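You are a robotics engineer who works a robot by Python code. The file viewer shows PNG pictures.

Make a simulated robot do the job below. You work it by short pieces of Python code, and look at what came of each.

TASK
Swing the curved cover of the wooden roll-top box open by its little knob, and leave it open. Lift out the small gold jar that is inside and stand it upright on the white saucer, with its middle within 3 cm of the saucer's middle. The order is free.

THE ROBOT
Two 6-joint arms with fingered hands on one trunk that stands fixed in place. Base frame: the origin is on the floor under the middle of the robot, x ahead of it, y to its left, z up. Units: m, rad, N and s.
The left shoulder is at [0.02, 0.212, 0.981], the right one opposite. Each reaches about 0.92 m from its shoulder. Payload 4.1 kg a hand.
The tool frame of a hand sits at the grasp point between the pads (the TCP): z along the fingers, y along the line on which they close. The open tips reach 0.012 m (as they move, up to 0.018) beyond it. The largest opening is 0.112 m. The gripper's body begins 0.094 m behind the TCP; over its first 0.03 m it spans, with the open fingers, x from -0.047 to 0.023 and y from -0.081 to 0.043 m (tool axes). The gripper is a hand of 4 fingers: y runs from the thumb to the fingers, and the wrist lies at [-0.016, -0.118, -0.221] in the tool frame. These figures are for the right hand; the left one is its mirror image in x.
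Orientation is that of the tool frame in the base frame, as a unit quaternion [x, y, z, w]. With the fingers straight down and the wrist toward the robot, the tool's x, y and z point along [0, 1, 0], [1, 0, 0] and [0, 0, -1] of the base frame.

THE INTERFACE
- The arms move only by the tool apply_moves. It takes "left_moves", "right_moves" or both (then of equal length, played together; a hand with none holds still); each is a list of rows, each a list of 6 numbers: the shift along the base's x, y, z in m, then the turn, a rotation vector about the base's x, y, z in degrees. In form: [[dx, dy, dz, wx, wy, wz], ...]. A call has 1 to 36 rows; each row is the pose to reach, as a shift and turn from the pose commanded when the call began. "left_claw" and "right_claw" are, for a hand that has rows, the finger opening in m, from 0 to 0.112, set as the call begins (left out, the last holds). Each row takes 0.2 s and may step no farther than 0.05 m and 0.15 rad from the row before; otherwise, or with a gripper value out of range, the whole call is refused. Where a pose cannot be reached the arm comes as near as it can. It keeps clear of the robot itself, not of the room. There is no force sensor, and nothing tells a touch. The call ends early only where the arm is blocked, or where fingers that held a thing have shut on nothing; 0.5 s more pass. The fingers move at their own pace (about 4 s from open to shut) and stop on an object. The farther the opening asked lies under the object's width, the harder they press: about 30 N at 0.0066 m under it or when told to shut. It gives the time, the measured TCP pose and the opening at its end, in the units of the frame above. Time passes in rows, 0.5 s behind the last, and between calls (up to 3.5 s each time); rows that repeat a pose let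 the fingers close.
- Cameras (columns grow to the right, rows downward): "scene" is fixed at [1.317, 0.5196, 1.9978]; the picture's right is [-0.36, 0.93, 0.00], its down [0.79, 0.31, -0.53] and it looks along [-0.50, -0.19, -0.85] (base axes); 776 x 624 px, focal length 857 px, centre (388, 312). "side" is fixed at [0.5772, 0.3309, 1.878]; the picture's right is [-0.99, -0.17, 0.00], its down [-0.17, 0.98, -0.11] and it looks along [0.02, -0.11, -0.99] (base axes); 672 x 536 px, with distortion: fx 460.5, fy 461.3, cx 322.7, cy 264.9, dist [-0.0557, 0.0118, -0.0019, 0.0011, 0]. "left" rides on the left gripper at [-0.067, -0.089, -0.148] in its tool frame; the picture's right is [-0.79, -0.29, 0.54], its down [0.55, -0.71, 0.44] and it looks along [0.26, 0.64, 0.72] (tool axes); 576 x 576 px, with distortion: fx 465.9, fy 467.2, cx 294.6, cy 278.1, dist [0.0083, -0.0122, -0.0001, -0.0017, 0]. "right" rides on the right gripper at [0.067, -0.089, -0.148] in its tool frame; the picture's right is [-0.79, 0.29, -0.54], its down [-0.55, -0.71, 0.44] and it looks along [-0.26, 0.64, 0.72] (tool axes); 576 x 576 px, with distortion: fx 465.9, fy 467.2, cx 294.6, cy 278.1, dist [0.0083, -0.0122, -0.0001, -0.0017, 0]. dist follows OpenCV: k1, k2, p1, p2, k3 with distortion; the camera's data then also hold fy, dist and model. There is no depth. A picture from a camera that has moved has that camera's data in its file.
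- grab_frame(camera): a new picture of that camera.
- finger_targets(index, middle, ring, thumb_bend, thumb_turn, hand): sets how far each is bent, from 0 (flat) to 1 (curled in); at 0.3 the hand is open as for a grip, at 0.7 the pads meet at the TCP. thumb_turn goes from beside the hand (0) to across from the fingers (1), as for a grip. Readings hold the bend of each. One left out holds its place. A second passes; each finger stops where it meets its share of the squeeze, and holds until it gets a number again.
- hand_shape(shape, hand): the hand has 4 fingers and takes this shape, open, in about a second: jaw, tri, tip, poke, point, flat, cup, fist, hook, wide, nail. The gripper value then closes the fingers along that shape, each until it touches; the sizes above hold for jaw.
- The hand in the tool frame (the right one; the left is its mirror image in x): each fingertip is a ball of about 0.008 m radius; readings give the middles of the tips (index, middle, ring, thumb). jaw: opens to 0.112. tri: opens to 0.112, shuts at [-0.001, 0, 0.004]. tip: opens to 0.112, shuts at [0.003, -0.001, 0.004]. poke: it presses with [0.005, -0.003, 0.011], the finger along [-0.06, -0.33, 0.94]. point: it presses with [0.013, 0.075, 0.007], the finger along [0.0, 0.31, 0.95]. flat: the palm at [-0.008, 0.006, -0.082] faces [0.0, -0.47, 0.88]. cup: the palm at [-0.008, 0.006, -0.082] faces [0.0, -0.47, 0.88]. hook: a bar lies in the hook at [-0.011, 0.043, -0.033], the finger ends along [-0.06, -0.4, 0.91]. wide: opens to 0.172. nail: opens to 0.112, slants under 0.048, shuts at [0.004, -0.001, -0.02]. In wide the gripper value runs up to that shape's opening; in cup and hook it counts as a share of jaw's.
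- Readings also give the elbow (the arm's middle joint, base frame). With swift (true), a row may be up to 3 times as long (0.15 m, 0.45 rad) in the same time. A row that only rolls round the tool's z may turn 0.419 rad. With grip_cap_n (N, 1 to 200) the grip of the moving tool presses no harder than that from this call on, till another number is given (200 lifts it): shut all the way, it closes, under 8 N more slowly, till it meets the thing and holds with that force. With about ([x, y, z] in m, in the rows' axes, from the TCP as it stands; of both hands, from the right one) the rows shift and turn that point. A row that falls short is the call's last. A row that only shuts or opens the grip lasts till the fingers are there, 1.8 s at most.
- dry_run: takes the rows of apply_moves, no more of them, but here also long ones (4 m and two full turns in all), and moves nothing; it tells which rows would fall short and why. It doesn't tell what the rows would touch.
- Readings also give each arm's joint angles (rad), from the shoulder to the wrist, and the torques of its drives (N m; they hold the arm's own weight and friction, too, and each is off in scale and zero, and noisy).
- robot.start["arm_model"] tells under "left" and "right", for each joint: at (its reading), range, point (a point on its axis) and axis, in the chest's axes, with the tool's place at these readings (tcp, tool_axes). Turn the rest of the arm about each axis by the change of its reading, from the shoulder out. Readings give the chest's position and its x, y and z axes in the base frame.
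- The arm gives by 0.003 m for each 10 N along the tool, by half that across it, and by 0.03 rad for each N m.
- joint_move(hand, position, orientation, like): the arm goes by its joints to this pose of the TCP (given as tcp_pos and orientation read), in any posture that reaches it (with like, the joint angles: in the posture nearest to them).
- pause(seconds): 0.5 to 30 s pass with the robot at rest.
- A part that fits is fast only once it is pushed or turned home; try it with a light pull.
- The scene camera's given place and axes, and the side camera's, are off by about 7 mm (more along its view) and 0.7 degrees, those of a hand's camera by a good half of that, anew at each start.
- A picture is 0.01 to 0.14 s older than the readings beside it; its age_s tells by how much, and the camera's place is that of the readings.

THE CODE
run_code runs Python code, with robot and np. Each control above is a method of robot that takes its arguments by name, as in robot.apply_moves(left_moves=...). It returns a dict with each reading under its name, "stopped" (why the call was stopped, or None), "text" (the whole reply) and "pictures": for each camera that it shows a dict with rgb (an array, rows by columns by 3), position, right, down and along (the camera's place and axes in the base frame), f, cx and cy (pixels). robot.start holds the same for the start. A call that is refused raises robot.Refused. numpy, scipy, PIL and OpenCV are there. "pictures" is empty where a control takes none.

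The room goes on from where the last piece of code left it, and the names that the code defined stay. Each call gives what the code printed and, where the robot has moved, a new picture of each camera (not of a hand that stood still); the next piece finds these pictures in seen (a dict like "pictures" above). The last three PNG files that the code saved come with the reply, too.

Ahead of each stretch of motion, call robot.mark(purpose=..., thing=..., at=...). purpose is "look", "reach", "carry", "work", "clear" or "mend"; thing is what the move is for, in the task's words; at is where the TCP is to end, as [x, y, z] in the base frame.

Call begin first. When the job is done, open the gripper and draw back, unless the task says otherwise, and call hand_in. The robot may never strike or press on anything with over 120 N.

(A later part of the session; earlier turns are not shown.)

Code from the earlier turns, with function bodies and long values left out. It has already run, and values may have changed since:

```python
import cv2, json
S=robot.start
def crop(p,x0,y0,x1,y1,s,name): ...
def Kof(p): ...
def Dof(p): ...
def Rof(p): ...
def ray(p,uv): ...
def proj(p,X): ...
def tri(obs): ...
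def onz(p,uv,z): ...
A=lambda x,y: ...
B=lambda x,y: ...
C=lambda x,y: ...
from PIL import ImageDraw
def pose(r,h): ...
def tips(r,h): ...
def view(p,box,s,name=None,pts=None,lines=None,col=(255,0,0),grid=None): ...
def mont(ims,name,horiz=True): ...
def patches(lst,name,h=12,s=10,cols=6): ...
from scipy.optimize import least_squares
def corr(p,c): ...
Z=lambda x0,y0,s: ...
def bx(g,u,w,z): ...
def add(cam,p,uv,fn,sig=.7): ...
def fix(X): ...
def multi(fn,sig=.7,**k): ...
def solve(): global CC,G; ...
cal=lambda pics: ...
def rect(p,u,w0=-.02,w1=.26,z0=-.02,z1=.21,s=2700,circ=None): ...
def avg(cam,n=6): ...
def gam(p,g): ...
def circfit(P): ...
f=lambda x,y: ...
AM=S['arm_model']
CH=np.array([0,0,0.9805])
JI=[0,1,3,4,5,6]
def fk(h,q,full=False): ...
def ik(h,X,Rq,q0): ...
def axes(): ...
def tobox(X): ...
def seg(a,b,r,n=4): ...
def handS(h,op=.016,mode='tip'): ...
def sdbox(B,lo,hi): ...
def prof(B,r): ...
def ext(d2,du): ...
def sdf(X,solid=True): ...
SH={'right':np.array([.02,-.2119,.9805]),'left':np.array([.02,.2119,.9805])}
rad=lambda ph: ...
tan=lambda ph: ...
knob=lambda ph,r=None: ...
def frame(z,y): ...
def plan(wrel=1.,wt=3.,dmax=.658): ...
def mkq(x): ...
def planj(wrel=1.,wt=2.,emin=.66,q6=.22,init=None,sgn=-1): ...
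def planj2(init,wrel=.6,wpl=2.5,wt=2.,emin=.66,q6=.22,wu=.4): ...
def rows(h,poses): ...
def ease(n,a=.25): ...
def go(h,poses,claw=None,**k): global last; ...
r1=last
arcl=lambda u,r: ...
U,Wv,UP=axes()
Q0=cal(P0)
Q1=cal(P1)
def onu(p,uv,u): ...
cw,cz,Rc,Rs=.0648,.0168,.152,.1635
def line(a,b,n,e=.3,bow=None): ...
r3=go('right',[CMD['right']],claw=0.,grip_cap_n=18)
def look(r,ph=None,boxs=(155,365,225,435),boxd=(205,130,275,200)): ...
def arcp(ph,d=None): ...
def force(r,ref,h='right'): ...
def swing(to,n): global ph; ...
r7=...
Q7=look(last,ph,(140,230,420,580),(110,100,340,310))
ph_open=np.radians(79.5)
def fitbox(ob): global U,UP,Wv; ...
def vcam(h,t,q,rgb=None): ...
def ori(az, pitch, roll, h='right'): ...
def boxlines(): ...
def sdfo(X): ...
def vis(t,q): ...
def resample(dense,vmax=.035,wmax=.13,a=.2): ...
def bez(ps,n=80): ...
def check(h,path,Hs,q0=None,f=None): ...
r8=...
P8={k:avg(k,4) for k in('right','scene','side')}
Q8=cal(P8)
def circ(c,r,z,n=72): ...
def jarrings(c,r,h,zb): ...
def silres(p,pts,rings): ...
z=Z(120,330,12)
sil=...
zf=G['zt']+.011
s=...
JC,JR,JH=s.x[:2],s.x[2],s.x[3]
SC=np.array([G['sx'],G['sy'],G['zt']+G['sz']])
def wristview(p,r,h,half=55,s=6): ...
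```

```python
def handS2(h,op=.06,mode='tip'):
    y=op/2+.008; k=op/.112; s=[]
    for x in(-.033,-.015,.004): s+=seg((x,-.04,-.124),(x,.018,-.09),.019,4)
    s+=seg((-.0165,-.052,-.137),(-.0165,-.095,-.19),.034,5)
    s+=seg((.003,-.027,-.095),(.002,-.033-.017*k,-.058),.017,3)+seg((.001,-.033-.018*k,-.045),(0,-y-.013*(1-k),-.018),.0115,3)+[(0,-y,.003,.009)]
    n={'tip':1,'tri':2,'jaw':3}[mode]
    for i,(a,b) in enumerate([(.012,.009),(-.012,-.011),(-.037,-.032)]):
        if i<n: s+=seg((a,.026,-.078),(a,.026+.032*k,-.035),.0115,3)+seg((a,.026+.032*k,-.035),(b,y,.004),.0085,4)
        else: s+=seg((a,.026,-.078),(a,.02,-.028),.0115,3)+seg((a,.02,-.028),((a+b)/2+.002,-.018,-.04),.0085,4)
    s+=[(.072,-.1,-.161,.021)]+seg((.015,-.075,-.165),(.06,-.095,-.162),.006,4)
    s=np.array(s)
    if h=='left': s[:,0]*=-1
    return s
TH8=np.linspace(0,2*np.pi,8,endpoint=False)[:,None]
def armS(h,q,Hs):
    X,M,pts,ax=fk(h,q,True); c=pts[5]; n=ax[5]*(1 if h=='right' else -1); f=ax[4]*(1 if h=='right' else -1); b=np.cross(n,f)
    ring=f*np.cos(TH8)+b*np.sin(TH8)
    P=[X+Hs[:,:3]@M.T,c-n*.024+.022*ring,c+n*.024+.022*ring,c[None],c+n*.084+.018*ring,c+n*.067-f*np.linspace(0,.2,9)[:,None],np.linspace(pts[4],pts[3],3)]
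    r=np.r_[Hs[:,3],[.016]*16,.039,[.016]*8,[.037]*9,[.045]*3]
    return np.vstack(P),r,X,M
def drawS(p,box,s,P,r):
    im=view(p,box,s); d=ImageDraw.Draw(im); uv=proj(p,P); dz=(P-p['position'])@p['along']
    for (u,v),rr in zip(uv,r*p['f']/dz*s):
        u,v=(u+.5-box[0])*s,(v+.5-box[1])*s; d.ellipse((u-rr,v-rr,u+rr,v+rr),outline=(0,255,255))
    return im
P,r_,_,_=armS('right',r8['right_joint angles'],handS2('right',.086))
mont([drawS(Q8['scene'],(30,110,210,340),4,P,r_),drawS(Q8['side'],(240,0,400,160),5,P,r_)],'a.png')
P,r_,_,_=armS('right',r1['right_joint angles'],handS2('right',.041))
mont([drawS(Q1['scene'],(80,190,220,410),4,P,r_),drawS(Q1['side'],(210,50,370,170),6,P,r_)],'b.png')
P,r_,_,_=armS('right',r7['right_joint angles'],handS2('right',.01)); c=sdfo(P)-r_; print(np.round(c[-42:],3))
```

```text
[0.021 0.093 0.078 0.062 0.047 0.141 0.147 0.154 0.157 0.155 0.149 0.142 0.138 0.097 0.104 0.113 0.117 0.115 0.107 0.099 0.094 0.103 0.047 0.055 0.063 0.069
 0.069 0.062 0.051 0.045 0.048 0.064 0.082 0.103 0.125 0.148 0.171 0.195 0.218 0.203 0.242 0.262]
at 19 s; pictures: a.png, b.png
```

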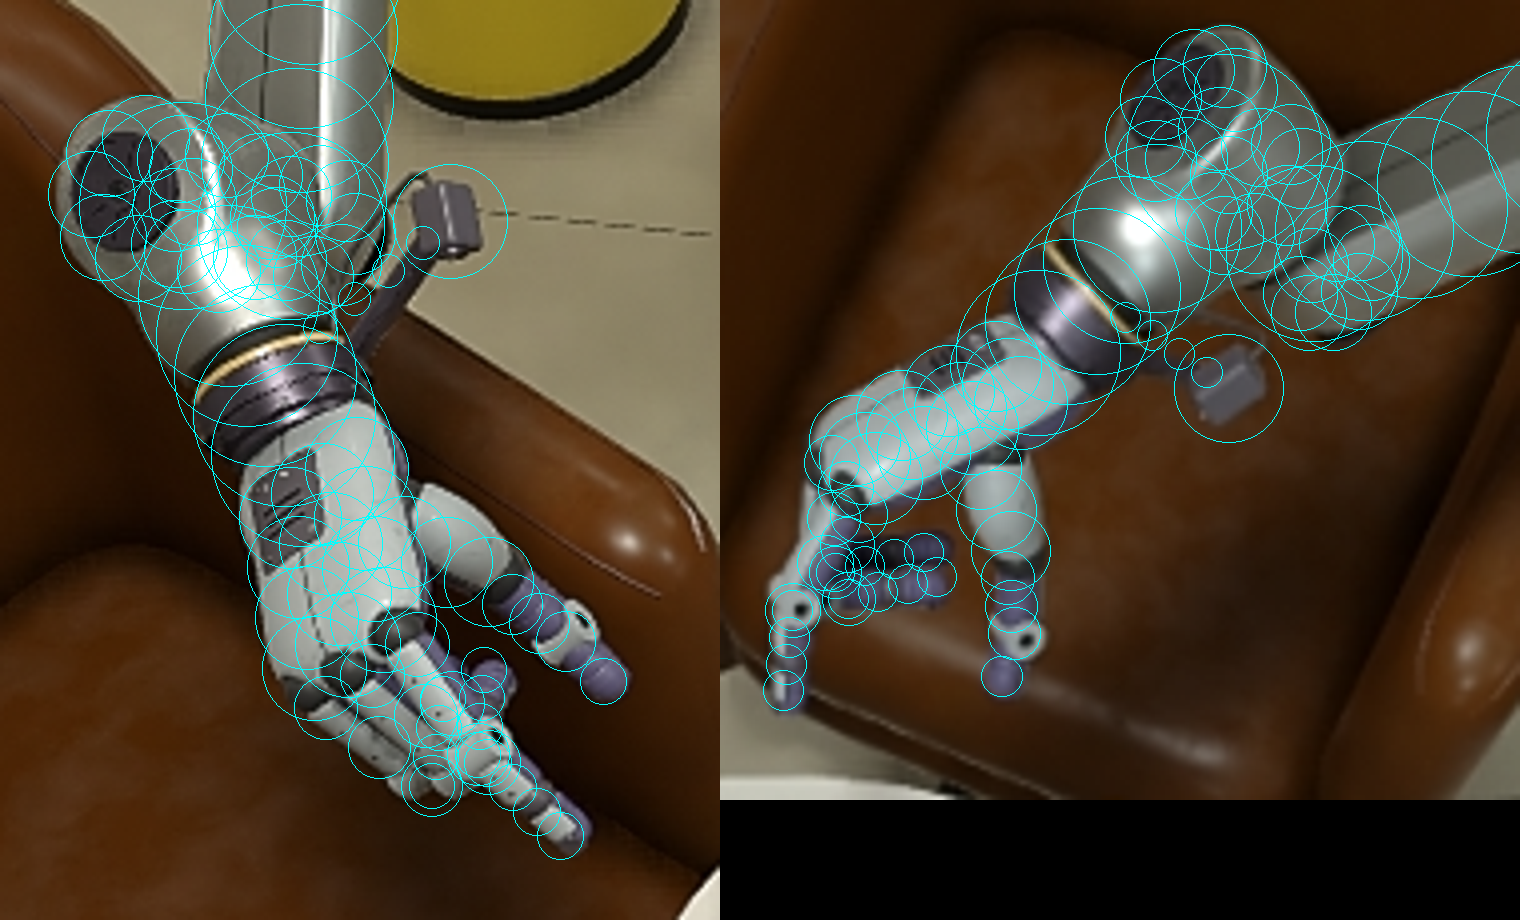

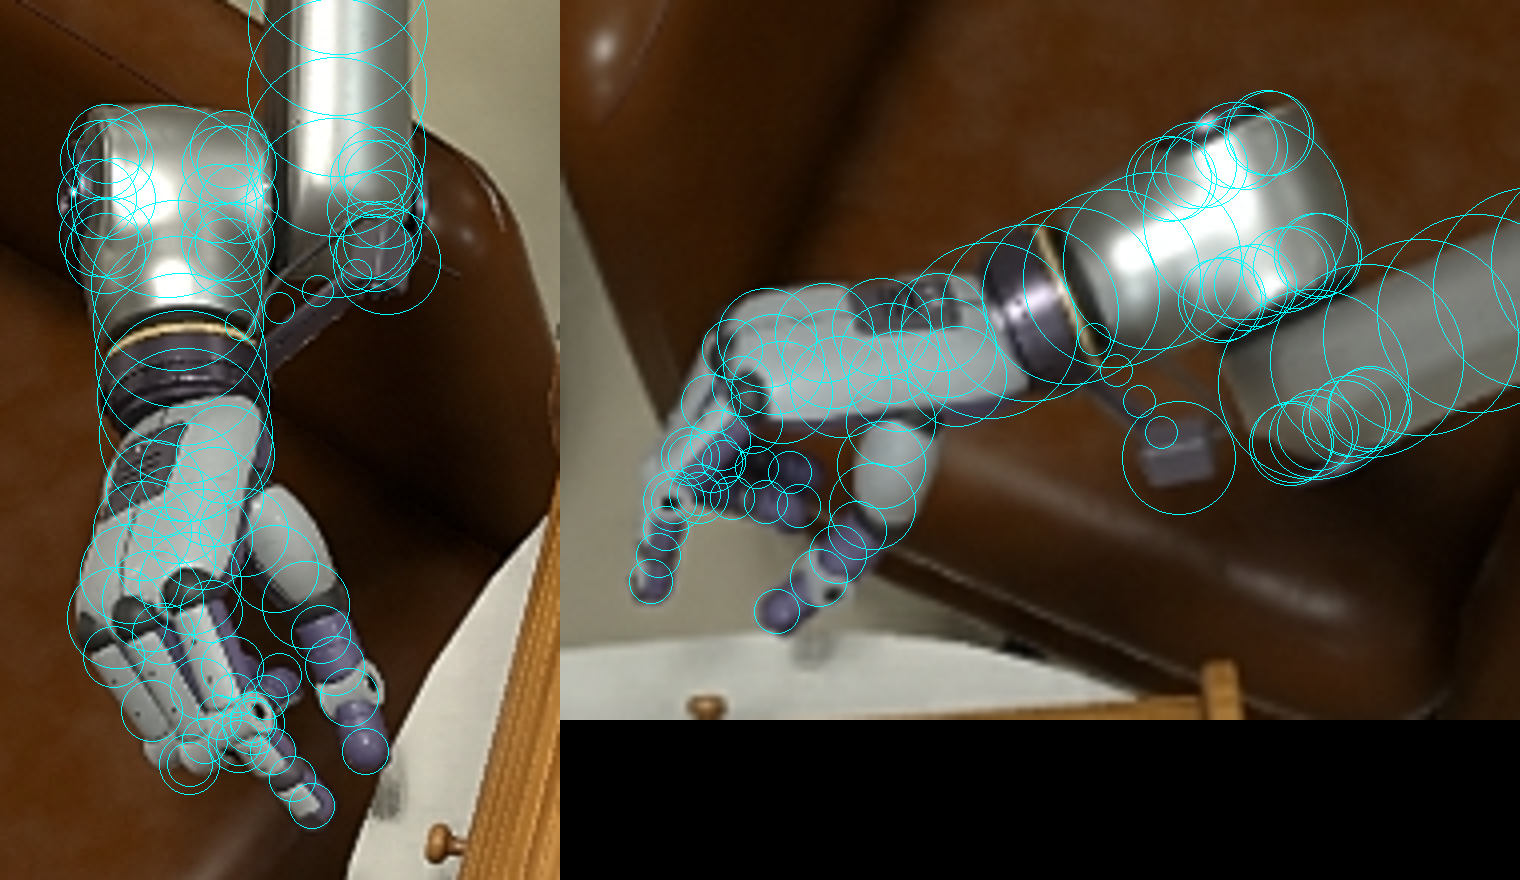

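```python
import time
from scipy.optimize import minimize
def rodr(a,t):
    K=np.array([[0,-a[2],a[1]],[a[2],0,-a[0]],[-a[1],a[0],0]]); return np.eye(3)+np.sin(t)*K+(1-np.cos(t))*K@K
AMn={h:dict(p=np.array(m['point']),a=np.array([np.array(a)/(np.linalg.norm(a) or 1) for a in m['axis']]),at=np.array(m['at']),t=np.array(m['tcp']),M=np.array(m['tool_axes']).T) for h,m in AM.items()}
def fk(h,q,full=False):
    m=AMn[h]; Rm=np.eye(3); t=CH.copy(); pts=np.zeros((7,3));axs=np.zeros((7,3))
    for i in range(7):
        p=m['p'][i]; pts[i]=Rm@p+t; axs[i]=Rm@m['a'][i]
        if i==2: continue
        Ri=rodr(m['a'][i],q[i]-m['at'][i]); t=t+Rm@(p-Ri@p); Rm=Rm@Ri
    X=Rm@m['t']+t; M=Rm@m['M']
    return (X,M,pts,axs) if full else (X,M)
_h2=handS2
def handS3(h,op=.06,mode='tip'):
    s=_h2('right',op,mode); s[-4:]=seg((.018,-.07,-.15),(.06,-.095,-.158),.007,4); s[-5]=(.072,-.099,-.159,.021)
    if h=='left': s[:,0]*=-1
    return s
ph_open=np.radians(80); edge=np.radians(68.5)
JP=np.r_[JC,zf+.021]
def search(h,gy=0.,tilt=.1,n=25,mode='tip',jp=None,emin=.42,seed=0,tl=25,show=5):
    jp=JP if jp is None else jp
    Hs=handS3(h,.058,mode); rg=np.array(AM[h]['range'])[JI]+[.08,-.08]; rg[2,0]=emin; sg=1 if h=='right' else -1
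    gp=np.array([.004*sg,gy,.004]); pl=np.array([.15*sg,.99,0]); rng=np.random.default_rng(seed); sols=[]; t0=time.time()
    bonus=np.r_[np.where(Hs[:,2]>-.045,.012,0),np.zeros(37)]
    cache={}
    def ev(x):
        k=x[:6].tobytes()
        if k not in cache:
            P,r,X,M=armS(h,mkq(x[:6]),Hs); cache[k]=(X+M@gp-jp,sdfo(P)-r+bonus,(M@pl)[2])
        return cache[k]
    for it in range(n):
        if time.time()-t0>tl: break
        x0=np.r_[rng.uniform(-.5,.1),rng.uniform(1.1,1.6),rng.uniform(.5,1),rng.uniform(-2.7,2.7),rng.uniform(-.8,.8),rng.uniform(-2.8,2.8),-.03]
        s=minimize(lambda x:-10*x[6],x0,method='SLSQP',bounds=[*map(tuple,rg),(-.1,.1)],constraints=[dict(type='eq',fun=lambda x:10*ev(x)[0]),dict(type='ineq',fun=lambda x:np.r_[10*(ev(x)[1]-x[6]),tilt-ev(x)[2],tilt+ev(x)[2]])],options=dict(maxiter=60))
        e,c,ti=ev(s.x)
        if np.linalg.norm(e)<.001 and abs(ti)<tilt+.01: sols.append((c.min(),s.x[:6].copy(),np.where(c<c.min()+.001)[0]))
    sols.sort(key=lambda a:-a[0]); out=[]
    for c,x,w in sols:
        if any(np.abs(x-o[1]).max()<.15 for o in out): continue
        out.append((c,x)); X,M,pts,ax=fk(h,mkq(x),True); F=np.stack([U,Wv,UP])
        if len(out)<=show: print(h,'clr',round(c,4),'q',np.round(x,2),'y',np.round(F@M[:,1],2),'z',np.round(F@M[:,2],2),'wrist',np.round(tobox(pts[5])[0],3),w,len(Hs))
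    return out
oL=search('left',n=60); print(); oR=search('right',n=60)
```

```text
left clr -0.0157 q [-0.23  1.52  0.79 -1.97  0.83  0.84] y [0.79 0.61 0.03] z [ 0.53 -0.66 -0.53] wrist [0.008 0.178 0.165] [58 64 66 75] 50
left clr -0.0167 q [-0.29  1.69  0.51 -1.56  1.16 -2.89] y [ 0.02 -0.97 -0.23] z [ 0.88  0.13 -0.45] wrist [0.003 0.201 0.143] [64 65 66] 50
left clr -0.0171 q [-0.21  1.46  0.42  1.78 -0.62 -2.92] y [0.75 0.65 0.09] z [ 0.54 -0.53 -0.66] wrist [0.014 0.141 0.186] [14 15 52 66] 50
left clr -0.0183 q [-0.26  1.59  0.42 -1.31  0.74  0.36] y [ 0.82  0.58 -0.  ] z [ 0.37 -0.53 -0.76] wrist [0.043 0.15  0.217] [73 75] 50
left clr -0.0237 q [-0.29  1.56  0.45  1.23 -0.79 -2.43] y [0.76 0.61 0.23] z [ 0.63 -0.62 -0.46] wrist [-0.015  0.17   0.125] [16 66] 50

right clr -0.0057 q [-0.15  1.67  0.42 -2.44 -0.21 -2.91] y [ 0.77  0.6  -0.19] z [ 0.46 -0.75 -0.48] wrist [0.011 0.214 0.146] [39 40 64 66] 50
right clr -0.0117 q [-0.19  1.64  0.6  -1.55 -0.56 -0.38] y [ 0.01 -1.    0.04] z [ 0.93 -0.01 -0.36] wrist [0.011 0.231 0.127] [45 65 75] 50
right clr -0.0149 q [-0.32  1.58  0.63 -1.42 -0.1   0.13] y [ 0.5  -0.84  0.21] z [ 0.68  0.24 -0.69] wrist [0.013 0.167 0.178] [13 45 65 75] 50
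right clr -0.0161 q [-0.28  1.61  0.61 -0.66 -0.12  1.54] y [ 0.82  0.57 -0.03] z [ 0.49 -0.73 -0.47] wrist [0.002 0.217 0.125] [58 59 65 66] 50
right clr -0.0182 q [-0.25  1.54  0.75 -1.97  0.12  2.92] y [ 0.69  0.71 -0.14] z [ 0.52 -0.63 -0.59] wrist [0.006 0.175 0.164] [65 66] 50
at 19 s; pictures: none, as the robot has not moved
```

```python
def handS4(h,yf,yt,mode='tri'):
    a=handS3(h,2*(yf-.008),mode); b=handS3(h,2*(yt-.008),mode); a[17:24]=b[17:24]; return a
def search2(h,Hs,gp,jp,tilt=.1,n=25,emin=.45,seed=0,tl=20,show=4,x0s=None,extra=None,plx=0.):
    rg=np.array(AM[h]['range'])[JI]+[.08,-.08]; rg[2,0]=emin; rng=np.random.default_rng(seed); sols=[]; t0=time.time()
    bonus=np.r_[np.where(Hs[:,2]>-.045,.012,0),np.zeros(37)]; cache={}; gp=np.array(gp); pl=np.array([plx,1,0])
    def ev(x):
        k=x[:6].tobytes()
        if k not in cache:
            P,r,X,M=armS(h,mkq(x[:6]),Hs); cache[k]=(X+M@gp-jp,sdfo(P)-r+bonus,(M@pl)[2],extra(X,M,x) if extra else [])
        return cache[k]
    for it in range(n if x0s is None else len(x0s)):
        if time.time()-t0>tl: break
        x0=np.r_[rng.uniform(-.5,.1),rng.uniform(1.1,1.6),rng.uniform(.5,1),rng.uniform(-2.7,2.7),rng.uniform(-.8,.8),rng.uniform(-2.8,2.8),-.03] if x0s is None else np.r_[x0s[it],-.02]
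        s=minimize(lambda x:-10*x[6],x0,method='SLSQP',bounds=[*map(tuple,rg),(-.1,.1)],constraints=[dict(type='eq',fun=lambda x:10*ev(x)[0]),dict(type='ineq',fun=lambda x:np.r_[10*(ev(x)[1]-x[6]),tilt-ev(x)[2],tilt+ev(x)[2],ev(x)[3]])],options=dict(maxiter=80))
        e,c,ti,ex=ev(s.x)
        if np.linalg.norm(e)<.001 and abs(ti)<tilt+.01 and min([0,*ex])>-.01: sols.append((c.min(),s.x[:6].copy(),np.where(c<c.min()+.001)[0]))
    sols.sort(key=lambda a:-a[0]); out=[]
    for c,x,w in sols:
        if any(np.abs(x-o[1]).max()<.15 for o in out): continue
        out.append((c,x)); X,M,pts,ax=fk(h,mkq(x),True); F=np.stack([U,Wv,UP])
        if len(out)<=show: print(' ',h,'clr',round(c,4),'q',np.round(x,2),'y',np.round(F@M[:,1],2),'z',np.round(F@M[:,2],2),'wrist',np.round(tobox(pts[5])[0],3),w)
    return out
for gy,ti in[(.02,.1),(.03,.1),(.03,.3)]:
    print('gy',gy,ti); search2('right',handS4('right',gy+.034,.03,'tip'),(.006,gy,.004),JP,tilt=ti,n=40)
for du,dw in[(-.03,0),(-.02,.02),(0,.03),(-.03,.03),(0,.05),(-.05,.02),(-.04,.05)]:
    print('jar moved',du,dw)
    for h in('right','left'): search2(h,handS4(h,.038,.038,'tip'),(0,0,.004),JP+du*U+dw*Wv,n=20,show=3,tl=5)
```

```text
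gy 0.02 0.1
  right clr 0.0034 q [-0.15  1.61  0.45 -2.65 -0.29 -2.92] y [ 0.86  0.51 -0.1 ] z [ 0.35 -0.71 -0.62] wrist [0.01  0.212 0.167] [16]
  right clr -0.0031 q [-0.2   1.55  0.76 -1.42 -0.49 -0.66] y [ 0.02 -0.99 -0.1 ] z [ 0.95  0.05 -0.31] wrist [0.006 0.236 0.137] [16 45 65 75]
  right clr -0.0035 q [-0.21  1.55  0.75 -1.32 -0.23  2.12] y [ 0.88  0.46 -0.1 ] z [ 0.36 -0.8  -0.48] wrist [0.005 0.236 0.136] [39 40 65 75]
  right clr -0.0069 q [-0.19  1.63  0.45 -2.2  -0.41  0.31] y [ 0.13 -0.99 -0.1 ] z [ 0.85  0.17 -0.5 ] wrist [0.016 0.209 0.178] [45 75]
gy 0.03 0.1
  right clr 0.0069 q [-0.15  1.59  0.45 -2.71 -0.35 -2.92] y [ 0.88  0.46 -0.1 ] z [ 0.29 -0.7  -0.65] wrist [0.01  0.213 0.176] [16 40]
  right clr 0.0023 q [-0.15  1.64  0.45 -2.04 -0.51  0.05] y [ 0.04 -0.99 -0.1 ] z [ 0.9   0.08 -0.43] wrist [0.016 0.238 0.165] [45 75]
  right clr 0.0006 q [-0.21  1.51  0.83 -1.4  -0.21  2.14] y [ 0.89  0.44 -0.1 ] z [ 0.32 -0.78 -0.54] wrist [0.003 0.232 0.149] [16 40 65 75]
  right clr 0.0001 q [-0.2   1.52  0.81 -1.35 -0.47 -0.72] y [ 0.04 -0.99 -0.1 ] z [ 0.95  0.07 -0.32] wrist [0.003 0.24  0.14 ] [16 45 75]
gy 0.03 0.3
  right clr 0.0103 q [-0.15  1.56  0.6  -2.31 -0.27  2.76] y [0.94 0.34 0.04] z [ 0.27 -0.66 -0.71] wrist [0.011 0.224 0.169] [16 40 45]
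  right clr 0.0073 q [-0.15  1.6   0.45 -2.69 -0.36 -2.92] y [ 0.88  0.46 -0.11] z [ 0.29 -0.71 -0.64] wrist [0.01  0.215 0.176] [16 40]
  right clr 0.0057 q [-0.18  1.61  0.45 -2.3  -0.45  0.13] y [ 0.02 -0.95 -0.3 ] z [ 0.91  0.14 -0.39] wrist [0.016 0.214 0.183] [45 75]
  right clr 0.0007 q [-0.21  1.5   0.83 -1.57 -0.17  2.45] y [ 0.85  0.49 -0.21] z [ 0.34 -0.79 -0.5 ] wrist [0.004 0.225 0.158] [16 39 40 65 75]
jar moved -0.03 0
  right clr 0.0171 q [-0.14  1.57  0.52 -2.5  -0.32  2.92] y [0.94 0.33 0.05] z [ 0.26 -0.64 -0.72] wrist [0.012 0.228 0.178] [16 40 45]
  right clr 0.0129 q [-0.15  1.57  0.46 -2.78 -0.35 -2.92] y [ 0.89  0.45 -0.06] z [ 0.29 -0.66 -0.69] wrist [0.009 0.217 0.183] [16 40]
  right clr 0.0055 q [-0.33  1.55  0.45  0.1   0.28  0.41] y [0.93 0.35 0.1 ] z [ 0.31 -0.61 -0.73] wrist [0.002 0.218 0.173] [16 75]
  left clr 0.0016 q [-0.3   1.59  0.45 -1.32  0.91  0.53] y [ 0.91  0.42 -0.01] z [ 0.26 -0.58 -0.78] wrist [0.026 0.179 0.219] [12 45 75]
  left clr -0.0146 q [-0.2   1.29  1.16 -2.02  0.64  0.86] y [ 0.65  0.75 -0.1 ] z [ 0.55 -0.55 -0.63] wrist [-0.006  0.141  0.198] [14 16 45 65]
  left clr -0.0165 q [-0.23  1.35  0.65  1.75 -0.61 -2.92] y [ 0.7   0.71 -0.02] z [ 0.52 -0.53 -0.67] wrist [-0.008  0.14   0.197] [14 16 45]
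jar moved -0.02 0.02
  right clr 0.0185 q [-0.13  1.58  0.49 -2.51 -0.28  2.92] y [0.93 0.37 0.09] z [ 0.31 -0.61 -0.73] wrist [0.012 0.236 0.175] [23 40 45]
  right clr 0.0138 q [-0.14  1.54  0.54 -2.78 -0.23 -2.92] y [ 0.86  0.51 -0.01] z [ 0.36 -0.62 -0.69] wrist [0.006 0.222 0.178] [16 40]
  right clr 0.0074 q [-0.29  1.55  0.45  0.23  0.21  0.37] y [0.89 0.44 0.1 ] z [ 0.39 -0.64 -0.66] wrist [-0.002  0.235  0.156] [16 75]
  left clr 0.0032 q [-0.29  1.57  0.45 -1.22  0.78  0.43] y [0.85 0.53 0.  ] z [ 0.3  -0.48 -0.82] wrist [0.033 0.166 0.226] [12 45 73 75]
  left clr -0.0181 q [-0.15  1.4   0.45  2.3  -0.57  2.92] y [0.69 0.73 0.01] z [ 0.43 -0.39 -0.81] wrist [0.027 0.124 0.224] [12 13 45]
  left clr -0.0192 q [-0.22  1.34  0.68  1.68 -0.47 -2.92] y [0.6  0.8  0.02] z [ 0.62 -0.45 -0.65] wrist [-0.007  0.13   0.188] [15 16 45]
jar moved 0 0.03
  right clr 0.0138 q [-0.14  1.63  0.45 -2.38 -0.16  2.92] y [0.86 0.5  0.09] z [ 0.43 -0.61 -0.67] wrist [0.013 0.23  0.159] [40 64 75]
  right clr 0.0091 q [-0.13  1.62  0.45 -2.67 -0.16 -2.92] y [ 0.8   0.6  -0.01] z [ 0.47 -0.63 -0.62] wrist [0.009 0.222 0.159] [16 40 66]
  right clr -0.0015 q [-0.2   1.54  0.78 -1.41 -0.43 -0.63] y [ 0.06 -0.99 -0.1 ] z [ 0.93  0.09 -0.36] wrist [0.004 0.237 0.14 ] [16 45 65 75]
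  left clr -0.0027 q [-0.27  1.55  0.45 -1.05  0.59 -0.1 ] y [ 0.59  0.8  -0.1 ] z [ 0.48 -0.45 -0.75] wrist [0.047 0.14  0.224] [13 45 73 75]
  left clr -0.0069 q [-0.3   1.67  0.45 -1.49  1.07  2.92] y [ 0.26 -0.96 -0.05] z [ 0.73  0.23 -0.64] wrist [0.008 0.2   0.169] [64 75]
  left clr -0.0141 q [-0.15  1.44  0.45  2.2  -0.44  2.64] y [ 0.47  0.88 -0.1 ] z [ 0.65 -0.42 -0.63] wrist [0.022 0.129 0.198] [14 15 45 52]
jar moved -0.03 0.03
  right clr 0.0199 q [-0.18  1.43  0.87 -2.06 -0.03  2.52] y [0.89 0.45 0.05] z [ 0.32 -0.56 -0.76] wrist [0.001 0.226 0.187] [15 16 23 40 75]
  right clr 0.0197 q [-0.14  1.45  0.77 -2.47 -0.11  2.91] y [0.9  0.44 0.05] z [ 0.32 -0.57 -0.76] wrist [0.001 0.228 0.185] [15 16 23 40]
  right clr 0.019 q [-0.3   1.53  0.45  0.04  0.32  0.47] y [0.92 0.39 0.07] z [ 0.31 -0.6  -0.74] wrist [0.003 0.241 0.18 ] [23 40 75]
  left clr 0.0129 q [-0.32  1.57  0.45 -1.23  0.81  0.52] y [0.88 0.47 0.02] z [ 0.27 -0.47 -0.84] wrist [0.026 0.178 0.228] [12 45 75]
  left clr -0.0134 q [-0.29  1.47  0.48  1.68 -0.7  -2.92] y [ 0.71  0.7  -0.01] z [ 0.57 -0.58 -0.58] wrist [-0.02   0.183  0.178] [16 45]
  left clr -0.0182 q [-0.13  1.39  0.45  2.46 -0.59  2.92] y [0.73 0.68 0.04] z [ 0.34 -0.3  -0.89] wrist [0.032 0.118 0.235] [12 45]
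jar moved 0 0.05
  right clr 0.0169 q [-0.14  1.55  0.62 -2.34 -0.03  2.88] y [0.83 0.56 0.1 ] z [ 0.45 -0.55 -0.7 ] wrist [0.009 0.229 0.167] [40 75]
  right clr 0.0145 q [-0.12  1.58  0.5  -2.78 -0.1  -2.92] y [0.81 0.59 0.08] z [ 0.48 -0.56 -0.67] wrist [0.006 0.228 0.162] [16 40]
  right clr 0.0128 q [-0.11  1.66  0.45 -1.89 -0.58 -0.06] y [ 0.04 -1.   -0.01] z [ 0.91  0.04 -0.42] wrist [0.013 0.271 0.143] [30 45]
  left clr -0.0001 q [-0.27  1.54  0.45 -0.98  0.51 -0.03] y [0.61 0.79 0.02] z [ 0.46 -0.34 -0.82] wrist [0.049 0.135 0.224] [13 45 73 75]
  left clr -0.0028 q [-0.31  1.67  0.45 -1.48  1.02  2.92] y [ 0.31 -0.95 -0.09] z [ 0.72  0.29 -0.63] wrist [0.006 0.204 0.172] [16 64 75]
  left clr -0.0083 q [-0.29  1.59  0.45 -1.23  0.91  2.43] y [ 0.52 -0.85 -0.1 ] z [ 0.49  0.39 -0.78] wrist [0.032 0.167 0.21 ] [12 13 75]
jar moved -0.05 0.02
  right clr 0.0233 q [-0.34  1.52  0.45 -0.2   0.5   0.7 ] y [ 0.93  0.38 -0.04] z [ 0.18 -0.53 -0.83] wrist [0.009 0.219 0.213] [23 40 75]
  right clr 0.0207 q [-0.15  1.4   0.87 -2.32 -0.16  2.69] y [0.94 0.34 0.03] z [ 0.23 -0.58 -0.78] wrist [-0.003  0.234  0.194] [14 15 23 40]
  right clr 0.0205 q [-0.16  1.39  0.92 -2.13 -0.13  2.51] y [0.94 0.34 0.03] z [ 0.24 -0.58 -0.78] wrist [-0.004  0.235  0.193] [14 15 23 40]
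  left clr 0.0191 q [-0.35  1.6   0.45 -1.34  0.99  0.77] y [0.96 0.26 0.07] z [ 0.2  -0.53 -0.82] wrist [0.008 0.205 0.219] [ 0  1 23 30]
  left clr 0.0191 q [-0.34  1.54  0.6  -1.41  0.96  0.87] y [0.96 0.28 0.07] z [ 0.22 -0.53 -0.82] wrist [0.006 0.204 0.218] [ 0  1 23 30 75]
  left clr 0.0052 q [-0.36  1.62  0.45 -1.28  1.26  2.45] y [ 0.36 -0.93  0.1 ] z [ 0.48  0.09 -0.87] wrist [0.001 0.214 0.209] [12 14]
jar moved -0.04 0.05
  right clr 0.023 q [-0.31  1.52  0.45 -0.29  0.47  0.82] y [ 0.89  0.45 -0.03] z [ 0.24 -0.52 -0.82] wrist [0.01  0.237 0.211] [23 40 68 69 75]
  right clr 0.0222 q [-0.18  1.48  0.45  2.78 -0.46 -2.3 ] y [ 0.81  0.58 -0.01] z [ 0.31 -0.46 -0.83] wrist [-0.     0.206  0.212] [15 23]
  right clr 0.0219 q [-0.23  1.36  1.   -1.67  0.14  2.24] y [ 0.83  0.55 -0.  ] z [ 0.33 -0.5  -0.8 ] wrist [-0.005  0.219  0.203] [15 23 40 75]
  left clr 0.0198 q [-0.33  1.56  0.45 -1.13  0.8   0.59] y [0.91 0.41 0.05] z [ 0.22 -0.36 -0.91] wrist [0.025 0.179 0.237] [ 0 12 23 30]
  left clr 0.0149 q [-0.36  1.61  0.45 -1.28  1.12  2.28] y [ 0.55 -0.83  0.1 ] z [ 0.42  0.17 -0.89] wrist [0.003 0.212 0.214] [10 11 12 14 15]
  left clr -0.0042 q [-0.26  1.44  0.45  1.93 -0.93 -1.18] y [ 0.68 -0.72  0.1 ] z [ 0.41  0.27 -0.87] wrist [-0.008  0.176  0.209] [12 15]
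at 19 s; pictures: none, as the robot has not moved
```

```python
BB=[0,.15,.3,.4,.55,.7,.9]; TY=[.116,.09,.0635,.049,.0274,.008,-.015]; TZ=[-.024,-.006,.004,.0055,.005,.004,-.034]
PY=[.077,.069,.06,.053,.042,.03,.022]; PZ=[-.056,-.046,-.038,-.035,-.033,-.031,-.03]
def handB(h,bi,bm,br,bt):
    s=[]
    for x in(-.033,-.015,.004): s+=seg((x,-.04,-.124),(x,.018,-.092),.019,4)
    s+=seg((-.0165,-.052,-.137),(-.0165,-.095,-.19),.034,5)
    k=(.7-bt)/.4; y=.009+.055*k
    s+=seg((.003,-.027,-.095),(.002,-.033-.017*k,-.058),.017,3)+seg((.001,-.033-.018*k,-.045),(0,-y-.013*(1-k),-.018),.0115,3)+[(0,-y,.003,.009)]
    for b,(a,xo,xs) in zip((bi,bm,br),[(.012,.012,.007),(-.012,-.011,-.011),(-.037,-.034,-.029)]):
        f=lambda v:np.interp(b,BB,v); xt=xo+(xs-xo)*(b-.3)/.4
        s+=seg((a,.031,-.084),(a,f(PY),f(PZ)),.0115,3)+seg((a,f(PY),f(PZ)),(xt,f(TY),f(TZ)),.0082,4)
    s+=[(.072,-.099,-.159,.021)]+seg((.018,-.07,-.15),(.06,-.095,-.158),.007,4)
    s=np.array(s)
    if h=='left': s[:,0]*=-1
    return s
def sdjar(X,c=None):
    c=JC if c is None else c; X=np.atleast_2d(X); return ext(np.hypot(X[:,0]-c[0],X[:,1]-c[1])-JR,np.abs(X[:,2]-zf-JH/2)-JH/2)
def sdw(X): # box without its floor and the table
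    B=tobox(X); L=G['L']; dw,dz=B[:,1]-cw,B[:,2]-cz
    a=np.arctan2(dz,dw); a=np.where(a<-1.5,a+2*np.pi,a); ac=np.clip(a,edge,edge+np.radians(97))
    d2=np.hypot(dw-.1485*np.cos(ac),dz-.1485*np.sin(ac))-.004; pr_=prof(B,Rs)
    return np.min([ext(pr_,np.abs(B[:,0]-.006)-.006),ext(pr_,np.abs(B[:,0]-L+.006)-.006),sdbox(B,(0,0,.169),(L,G['Dt'],.179)),sdbox(B,(0,0,0),(L,.008,.179)),ext(d2,np.abs(B[:,0]-L/2)-L/2),np.linalg.norm(np.atleast_2d(X)-knob(ph_open),axis=1)-.008],0)
def rake(h,b,bt=.5,br=.9,n=25,tl=8,emin=.48,ang=(10,45),show=2,seed=0,x0s=None):
    Hs=handB(h,b[0],b[1],br,bt); rg=np.array(AM[h]['range'])[JI]+[.12,-.12]; rg[2,0]=emin; rng=np.random.default_rng(seed); sols=[]; t0=time.time(); cache={}
    def ev(x):
        k=x[:6].tobytes()
        if k not in cache:
            P,r,X,M=armS(h,mkq(x[:6]),Hs); tp=P[[30,37]]; d=tp-np.r_[JC,zf]; rr=np.hypot(d[:,0],d[:,1]); a=np.arctan2(-d@Wv,d@U)
            cache[k]=(rr-(JR+.011),sdw(P)-r,np.r_[(P[:50,2]-r[:50]-zf-.004)*10,(.03-d[:,2])*10,10*(sdjar(P[:45])-r[:45]-.001),a.mean()-np.radians(ang[0]),np.radians(ang[1])-a.mean(),abs(a[0]-a[1])-.45],a,d[:,2])
        return cache[k]
    for it in range(n if x0s is None else len(x0s)):
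        if time.time()-t0>tl: break
        x0=np.r_[rng.uniform(-.5,.1),rng.uniform(1.1,1.6),rng.uniform(.5,1),rng.uniform(-2.7,2.7),rng.uniform(-.8,.8),rng.uniform(-2.8,2.8),-.03] if x0s is None else np.r_[x0s[it],-.02]
        if it==0 and x0s is None: x0[:6]=[-.15,1.56,.6,-2.3,-.27,2.7] if h=='right' else [-.3,1.59,.5,-1.3,.9,.5]
        s=minimize(lambda x:-10*x[6],x0,method='SLSQP',bounds=[*map(tuple,rg),(-.1,.1)],constraints=[dict(type='eq',fun=lambda x:10*ev(x)[0]),dict(type='ineq',fun=lambda x:np.r_[10*(ev(x)[1]-x[6]),ev(x)[2]])],options=dict(maxiter=80))
        e,c,ex,a,hh=ev(s.x)
        if np.linalg.norm(e)<.001 and ex.min()>-.01: sols.append((c.min(),s.x[:6].copy(),np.where(c<c.min()+.001)[0],a,hh))
    sols.sort(key=lambda a:-a[0]); out=[]
    for c,x,w,a,hh in sols:
        if any(np.abs(x-o[1]).max()<.15 for o in out): continue
        out.append((c,x)); X,M,pts,ax=fk(h,mkq(x),True); F=np.stack([U,Wv,UP])
        if len(out)<=show: print(' ',h,b,'clr',round(c,4),'q',np.round(x,2),'y',np.round(F@M[:,1],2),'z',np.round(F@M[:,2],2),w,np.round(np.degrees(a)),np.round(hh,3))
    return out
for h in('right','left'):
    for b in[(.3,.3),(.2,.2),(.1,.1)]: rake(h,b,bt=.55)
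```

```text
right (0.3, 0.3) clr -0.0271 q [-0.42  1.58  0.53 -0.81  0.28 -0.36] y [ 0.67 -0.74  0.06] z [ 0.51  0.4  -0.77] [13 45] [61. 29.] [0.015 0.03 ]
  right (0.2, 0.2) clr -0.0333 q [-0.49  1.65  0.48 -1.29  0.58  0.04] y [ 0.8  -0.59 -0.13] z [ 0.38  0.66 -0.65] [13 14] [60. 31.] [0.012 0.03 ]
  right (0.2, 0.2) clr -0.0341 q [-0.39  1.36  0.71  2.06 -0.56 -2.87] y [ 0.94 -0.33  0.06] z [ 0.21  0.46 -0.86] [12 14] [ 178. -144.] [0.018 0.03 ]
  right (0.1, 0.1) clr -0.0339 q [-0.52  1.4   1.14 -1.74  0.86  1.05] y [ 0.98 -0.2  -0.02] z [ 0.13  0.69 -0.72] [13 14] [ 176. -151.] [0.012 0.03 ]
  left (0.3, 0.3) clr -0.0208 q [-0.22  1.4   0.5  -0.68  0.87  1.45] y [ 0.83 -0.5  -0.23] z [ 0.02  0.44 -0.9 ] [ 9 12] [17. 56.] [0.029 0.02 ]
  left (0.3, 0.3) clr -0.0213 q [-0.26  1.47  0.5  -0.99  0.91  1.34] y [ 0.94 -0.35  0.02] z [ 0.06  0.1  -0.99] [ 0  9 12] [-1. 41.] [0.03  0.027]
  left (0.2, 0.2) clr -0.019 q [-0.27  1.45  0.48 -0.86  0.95  1.04] y [ 0.98 -0.17 -0.06] z [-0.05  0.03 -1.  ] [0 5 9] [-12.  32.] [0.029 0.029]
  left (0.2, 0.2) clr -0.0219 q [-0.24  1.37  0.57 -0.66  0.87  1.59] y [ 0.77 -0.56 -0.3 ] z [ 0.02  0.49 -0.87] [0 9] [23. 64.] [0.029 0.02 ]
  left (0.1, 0.1) clr 0.0199 q [-0.4   1.66  0.49 -1.66  1.17 -1.46] y [ 0.17 -0.25 -0.95] z [ 0.92 -0.31  0.24] [13 23] [ 178. -136.] [0.03  0.025]
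  left (0.1, 0.1) clr -0.0202 q [-0.28  1.44  0.48 -0.78  1.    1.  ] y [ 0.98 -0.17 -0.13] z [-0.12  0.03 -0.99] [5] [-14.  33.] [0.03 0.03]
at 19 s; pictures: none, as the robot has not moved
```

```python
def jac(h,q):
    X,M,pts,ax=fk(h,q,True); return np.array([np.r_[np.cross(ax[i],X-pts[i]),ax[i]] for i in JI]).T
def sens(h,q): return np.linalg.norm(np.linalg.inv(jac(h,q))[:,:3],2)*.001
print('sens now',sens('right',r8['right_joint angles']),np.linalg.det(jac('right',r8['right_joint angles'])),'at knob',sens('right',r3['right_joint angles']),np.linalg.det(jac('right',r3['right_joint angles'])),sens('right',r7['right_joint angles']),np.linalg.det(jac('right',r7['right_joint angles'])))
sgn=np.sign(np.linalg.det(jac('right',r8['right_joint angles'])))
def grasp3(b,dmin,bt=.3,br=.9,gap=.003,off=.004,x0=None,q7=2.85):
    h='right'; Hs=handB(h,b,b,br,bt); rg=np.array(AM[h]['range'])[JI]+[.12,-.12]; rg[5,1]=q7; cache={}
    def ev(x):
        k=x[:6].tobytes()
        if k not in cache:
            q=mkq(x[:6]); P,r,X,M=armS(h,q,Hs); d=P[[30,37]]-np.r_[JC,zf]; rr=np.hypot(d[:,0],d[:,1])
            th=X+M@[0,-.029,.003]; fi=X+M@[.009,.027,.005]; mi=X+M@[-.011,.028,.005]
            yh=M[:2,1]/np.linalg.norm(M[:2,1]); lat=(JC-(X+M@[0,0,.004])[:2])@[yh[1],-yh[0]]
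            hs=np.array([fi[2],mi[2],th[2]])-zf
            cache[k]=(sdw(P)-r,np.r_[10*(rr-JR-.008-gap),(P[:50,2]-r[:50]-zf-.004)*10,(.03-d[:,2])*10,10*(.03-hs),10*(hs-.012),10*(.005-abs(hs[2]-hs[:2].mean())),10*(off-lat),10*(off+lat),10*(sdjar(P[:45])-r[:45]-.001),20*(sgn*np.linalg.det(jac(h,q))-dmin),10*(d[:,:2]@yh)],hs,lat,(np.r_[JC,zf+.02]-X)@M)
        return cache[k]
    s=minimize(lambda x:-10*x[6],np.r_[[-.16,1.5,.75,-2.2,-.27,2.6] if x0 is None else x0,0],method='SLSQP',bounds=[*map(tuple,rg),(-.1,.1)],constraints=[dict(type='ineq',fun=lambda x:np.r_[10*(ev(x)[0]-x[6]),ev(x)[1]])],options=dict(maxiter=150))
    c,ex,hs,lat,jt=ev(s.x); x=s.x[:6]; X,M=fk(h,mkq(x)); F=np.stack([U,Wv,UP])
    print(b,dmin,'clr',round(c.min(),4),np.where(c<c.min()+.002)[0],'viol',round(ex.min(),3),'q',np.round(x,2),'y',np.round(F@M[:,1],2),'z',np.round(F@M[:,2],2),'h',np.round(hs,3),'lat',round(lat,3),'jar',np.round(jt,3),'sens',round(sens(h,mkq(x)),3))
    return x
for b in(.3,.2):
    for dm in(0,.005,.01,.015,.02,.03): grasp3(b,dm)
```

```text
sens now 0.014970858977460871 -0.023920732371271944 at knob 0.04422510320483138 -0.007911171060057584 0.14922254956951939 -0.0023112969918068246
0.3 0 clr 0.01 [16 45] viol -0.167 q [-0.14  1.54  0.61 -2.44 -0.35  2.85] y [ 0.96  0.28 -0.01] z [ 0.18 -0.66 -0.73] h [ 0.012 -0.002  0.008] lat -0.006 jar [ 0.013  0.048 -0.002] sens 0.08
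0.3 0.005 clr 0.638 [68 69 75] viol -4.562 q [-2.03  1.5   2.16 -2.61 -1.39  0.59] y [-0.77  0.41  0.49] z [ 0.16  0.87 -0.47] h [ 0.017  0.002 -0.016] lat -0.46 jar [ 0.629 -0.761  0.147] sens 0.006
0.3 0.01 clr 0.0099 [16 45] viol -0.175 q [-0.14  1.54  0.62 -2.45 -0.35  2.85] y [ 0.96  0.27 -0.01] z [ 0.18 -0.66 -0.73] h [ 0.012 -0.002  0.008] lat -0.006 jar [ 0.014  0.049 -0.002] sens 0.077
0.3 0.015 clr 0.0105 [15 16 45] viol -0.23 q [-0.14  1.54  0.62 -2.44 -0.35  2.85] y [ 0.96  0.28 -0.01] z [ 0.18 -0.66 -0.73] h [ 0.013 -0.001  0.009] lat -0.005 jar [ 0.013  0.049 -0.002] sens 0.077
0.3 0.02 clr 0.01 [16 45] viol -0.329 q [-0.14  1.54  0.62 -2.45 -0.35  2.85] y [ 0.96  0.27 -0.01] z [ 0.18 -0.66 -0.73] h [ 0.012 -0.002  0.008] lat -0.006 jar [ 0.014  0.049 -0.002] sens 0.077
0.3 0.03 clr -0.0152 [12 13] viol -0.299 q [-0.21  1.3   1.28 -0.77 -0.43  1.18] y [0.96 0.26 0.13] z [ 0.28 -0.73 -0.62] h [0.024 0.008 0.011] lat -0.034 jar [0.017 0.089 0.034] sens 0.011
0.2 0 clr -0.002 [15 16] viol -0.011 q [-0.2   1.43  0.88 -2.28 -0.11  2.85] y [ 0.9   0.43 -0.06] z [ 0.26 -0.65 -0.71] h [0.025 0.011 0.023] lat -0.004 jar [0.004 0.05  0.006] sens 3.575
0.2 0.005 clr 0.0158 [15 16] viol -0.019 q [-0.14  1.5   0.69 -2.37 -0.33  2.85] y [ 0.95  0.31 -0.05] z [ 0.19 -0.7  -0.69] h [0.025 0.01  0.023] lat -0.006 jar [0.006 0.05  0.007] sens 0.066
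0.2 0.01 clr 0.0065 [15 16] viol -0.112 q [-0.19  1.45  0.88 -1.78 -0.2   2.26] y [ 0.95  0.31 -0.  ] z [ 0.22 -0.69 -0.69] h [0.022 0.007 0.017] lat -0.003 jar [0.005 0.049 0.003] sens 0.075
0.2 0.015 clr 0.0102 [15 16] viol -0.209 q [-0.17  1.47  0.83 -1.93 -0.25  2.38] y [ 0.96  0.28 -0.  ] z [ 0.2  -0.69 -0.69] h [0.02  0.006 0.015] lat -0.004 jar [0.007 0.05  0.003] sens 0.072
0.2 0.02 clr -0.0044 [15] viol -0.235 q [-0.27  1.38  1.04 -1.13 -0.14  1.76] y [ 0.92  0.38 -0.06] z [ 0.26 -0.71 -0.65] h [0.027 0.012 0.025] lat -0.009 jar [0.006 0.058 0.01 ] sens 0.036
0.2 0.03 clr 0.0118 [15 16] viol -0.506 q [-0.17  1.47  0.83 -1.93 -0.26  2.37] y [0.96 0.27 0.01] z [ 0.2  -0.69 -0.69] h [0.023 0.008 0.017] lat -0.004 jar [0.005 0.049 0.005] sens 0.069
at 19 s; pictures: none, as the robot has not moved
```

```python
neg=lambda v:np.minimum(0,np.atleast_1d(v))
def grasp3(b,dmin,bt=.3,br=.9,gap=.003,off=.003,x0=None,q7=2.85,want=.02,mode='tri'):
    h='right'; Hs=handB(h,b,b if mode=='tri' else .9,br,bt); rg=np.array(AM[h]['range'])[JI]+[.12,-.12]; rg[5,1]=q7
    def ev(x):
        q=mkq(x); P,r,X,M=armS(h,q,Hs); d=P[[30,37]]-np.r_[JC,zf]; rr=np.hypot(d[:,0],d[:,1])
        th=X+M@[0,-.029,.003]; fi=X+M@[.009,.027,.005]; mi=X+M@[-.011,.028,.005]
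        yh=M[:2,1]/np.linalg.norm(M[:2,1]); lat=(JC-(X+M@[0 if mode=='tri' else .008,0,.004])[:2])@[yh[1],-yh[0]]
        if mode!='tri': mi=fi; d=d[:1]; rr=rr[:1]
        hs=np.array([fi[2],mi[2],th[2]])-zf
        return sdw(P)-r,np.r_[rr-JR-.008-gap,P[:50,2]-r[:50]-zf-.004,.03-d[:,2],.03-hs,hs-.012,.005-abs(hs[2]-hs[:2].mean()),off-lat,off+lat,sdjar(P[:45])-r[:45]-.001,2*(sgn*np.linalg.det(jac(h,q))-dmin),d[:,:2]@yh-.02],hs,lat,(np.r_[JC,zf+.02]-X)@M
    def res(x):
        c,ex=ev(x)[:2]; return np.r_[100*neg(c-want),1500*neg(ex)]
    s=least_squares(res,[-.15,1.56,.6,-2.31,-.27,2.76] if x0 is None else x0,bounds=(rg[:,0],rg[:,1]),max_nfev=400)
    c,ex,hs,lat,jt=ev(s.x); x=s.x; X,M=fk(h,mkq(x)); F=np.stack([U,Wv,UP])
    print(mode,b,dmin,'clr',round(c.min(),4),np.where(c<c.min()+.003)[0],'viol',round(ex.min(),4),'q',np.round(x,2),'y',np.round(F@M[:,1],2),'z',np.round(F@M[:,2],2),'h',np.round(hs,3),'lat',round(lat,3),'jar',np.round(jt,3),'sens',round(sens(h,mkq(x)),3))
    return x
for mode in('tri','tip'):
  for b in(.3,.22,.15):
    for dm in(0.001,.003,.006,.01): grasp3(b,dm,mode=mode)
```

```text
tri 0.3 0.001 clr 0.0163 [15 16] viol -0.0 q [-0.14  1.6   0.5  -2.34 -0.36  2.85] y [ 0.94  0.33 -0.  ] z [ 0.25 -0.71 -0.66] h [0.027 0.012 0.022] lat -0.003 jar [0.001 0.032 0.007] sens 0.296
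tri 0.3 0.003 clr 0.0091 [75] viol -0.0006 q [-0.16  1.53  0.68 -2.08 -0.28  2.67] y [ 0.93  0.37 -0.05] z [ 0.26 -0.74 -0.62] h [0.029 0.014 0.027] lat -0.003 jar [-0.     0.033  0.008] sens 0.118
tri 0.3 0.006 clr 0.0014 [16 75] viol -0.0011 q [-0.23  1.48  0.86 -1.4  -0.16  2.08] y [ 0.9   0.42 -0.05] z [ 0.31 -0.74 -0.6 ] h [0.03  0.014 0.027] lat -0.003 jar [-0.001  0.033  0.009] sens 0.059
tri 0.3 0.01 clr -0.001 [16] viol -0.0029 q [-0.24  1.48  0.88 -1.13 -0.21  1.8 ] y [ 0.91  0.41 -0.01] z [ 0.33 -0.75 -0.57] h [0.03  0.014 0.025] lat -0.004 jar [-0.001  0.033  0.009] sens 0.035
tri 0.22 0.001 clr 0.0164 [15 16] viol -0.0006 q [-0.14  1.52  0.65 -2.33 -0.34  2.85] y [ 0.95  0.32 -0.06] z [ 0.2  -0.72 -0.67] h [0.026 0.011 0.024] lat -0.003 jar [0.003 0.046 0.006] sens 0.079
tri 0.22 0.003 clr 0.0164 [15 16] viol -0.0006 q [-0.14  1.52  0.65 -2.33 -0.34  2.85] y [ 0.95  0.32 -0.06] z [ 0.2  -0.72 -0.67] h [0.026 0.011 0.024] lat -0.003 jar [0.003 0.046 0.006] sens 0.079
tri 0.22 0.006 clr 0.0049 [15 16] viol -0.0014 q [-0.22  1.44  0.92 -1.57 -0.18  2.18] y [ 0.93  0.37 -0.06] z [ 0.25 -0.73 -0.63] h [0.027 0.012 0.025] lat -0.003 jar [0.002 0.047 0.006] sens 0.059
tri 0.22 0.01 clr -0.0006 [15 16] viol -0.0029 q [-0.24  1.43  0.96 -1.24 -0.21  1.92] y [ 0.92  0.39 -0.07] z [ 0.28 -0.76 -0.58] h [0.029 0.013 0.027] lat -0.004 jar [0.001 0.047 0.008] sens 0.035
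tri 0.15 0.001 clr 0.015 [14 15 16] viol -0.0015 q [-0.14  1.48  0.72 -2.37 -0.36  2.85] y [ 0.96  0.28 -0.08] z [ 0.16 -0.71 -0.69] h [0.025 0.011 0.024] lat -0.003 jar [0.004 0.058 0.004] sens 0.055
tri 0.15 0.003 clr 0.015 [14 15 16] viol -0.0015 q [-0.14  1.48  0.72 -2.37 -0.36  2.85] y [ 0.96  0.28 -0.08] z [ 0.16 -0.71 -0.69] h [0.025 0.011 0.024] lat -0.003 jar [0.004 0.058 0.004] sens 0.055
tri 0.15 0.006 clr 0.017 [14 15] viol -0.0017 q [-0.14  1.48  0.72 -2.28 -0.38  2.77] y [ 0.96  0.27 -0.08] z [ 0.15 -0.73 -0.67] h [0.026 0.011 0.025] lat -0.003 jar [0.004 0.059 0.005] sens 0.054
tri 0.15 0.01 clr -0.002 [15] viol -0.003 q [-0.23  1.4   1.01 -1.35 -0.21  1.99] y [ 0.93  0.36 -0.08] z [ 0.24 -0.76 -0.61] h [0.028 0.012 0.026] lat -0.003 jar [0.003 0.06  0.006] sens 0.035
tip 0.3 0.001 clr 0.02 [15 16] viol -0.0 q [-0.13  1.58  0.54 -2.3  -0.36  2.81] y [ 0.95  0.33 -0.01] z [ 0.24 -0.72 -0.65] h [0.027 0.027 0.022] lat -0.003 jar [0.004 0.031 0.011] sens 0.189
tip 0.3 0.003 clr 0.0156 [16 75] viol -0.0003 q [-0.15  1.53  0.68 -2.13 -0.29  2.74] y [ 0.92  0.38 -0.08] z [ 0.26 -0.75 -0.61] h [0.03  0.03  0.029] lat -0.003 jar [0.002 0.032 0.012] sens 0.109
tip 0.3 0.006 clr 0.0034 [75] viol -0.0008 q [-0.22  1.46  0.88 -1.42 -0.16  2.09] y [ 0.9   0.42 -0.06] z [ 0.31 -0.74 -0.6 ] h [0.03  0.03  0.027] lat -0.003 jar [0.002 0.032 0.012] sens 0.058
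tip 0.3 0.01 clr 0.0014 [15 16] viol -0.0026 q [-0.24  1.47  0.89 -1.12 -0.2   1.79] y [ 0.91  0.41 -0.02] z [ 0.33 -0.75 -0.58] h [0.03  0.03  0.025] lat -0.004 jar [0.002 0.033 0.013] sens 0.035
tip 0.22 0.001 clr 0.02 [15 16 45] viol -0.0 q [-0.13  1.53  0.61 -2.39 -0.37  2.79] y [0.97 0.26 0.  ] z [ 0.18 -0.67 -0.72] h [0.023 0.023 0.018] lat -0.003 jar [0.008 0.046 0.008] sens 0.082
tip 0.22 0.003 clr 0.02 [15 16 45] viol -0.0 q [-0.13  1.53  0.61 -2.39 -0.37  2.79] y [0.97 0.26 0.  ] z [ 0.18 -0.67 -0.72] h [0.023 0.023 0.018] lat -0.003 jar [0.008 0.046 0.008] sens 0.082
tip 0.22 0.006 clr 0.0092 [15 16] viol -0.0009 q [-0.19  1.44  0.91 -1.71 -0.22  2.37] y [ 0.92  0.38 -0.12] z [ 0.25 -0.76 -0.6 ] h [0.03 0.03 0.03] lat -0.003 jar [0.004 0.047 0.011] sens 0.058
tip 0.22 0.01 clr 0.0004 [15 16] viol -0.0025 q [-0.24  1.42  0.98 -1.24 -0.2   1.97] y [ 0.9   0.41 -0.11] z [ 0.29 -0.77 -0.56] h [0.03 0.03 0.03] lat -0.004 jar [0.004 0.048 0.011] sens 0.034
tip 0.15 0.001 clr 0.0198 [14 15] viol -0.0 q [-0.13  1.47  0.74 -2.29 -0.39  2.85] y [ 0.95  0.29 -0.14] z [ 0.15 -0.76 -0.63] h [0.028 0.028 0.03 ] lat -0.003 jar [0.007 0.06  0.008] sens 0.049
tip 0.15 0.003 clr 0.0198 [14 15] viol -0.0 q [-0.13  1.47  0.74 -2.29 -0.39  2.85] y [ 0.95  0.29 -0.14] z [ 0.15 -0.76 -0.63] h [0.028 0.028 0.03 ] lat -0.003 jar [0.007 0.06  0.008] sens 0.049
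tip 0.15 0.006 clr 0.0198 [14 15] viol -0.0 q [-0.13  1.47  0.74 -2.29 -0.39  2.85] y [ 0.95  0.29 -0.14] z [ 0.15 -0.76 -0.63] h [0.028 0.028 0.03 ] lat -0.003 jar [0.007 0.06  0.008] sens 0.049
tip 0.15 0.01 clr 0.0007 [14 15] viol -0.0021 q [-0.22  1.39  1.03 -1.4  -0.22  2.08] y [ 0.92  0.37 -0.13] z [ 0.24 -0.78 -0.58] h [0.029 0.029 0.031] lat -0.003 jar [0.006 0.061 0.01 ] sens 0.035
at 19 s; pictures: none, as the robot has not moved
```

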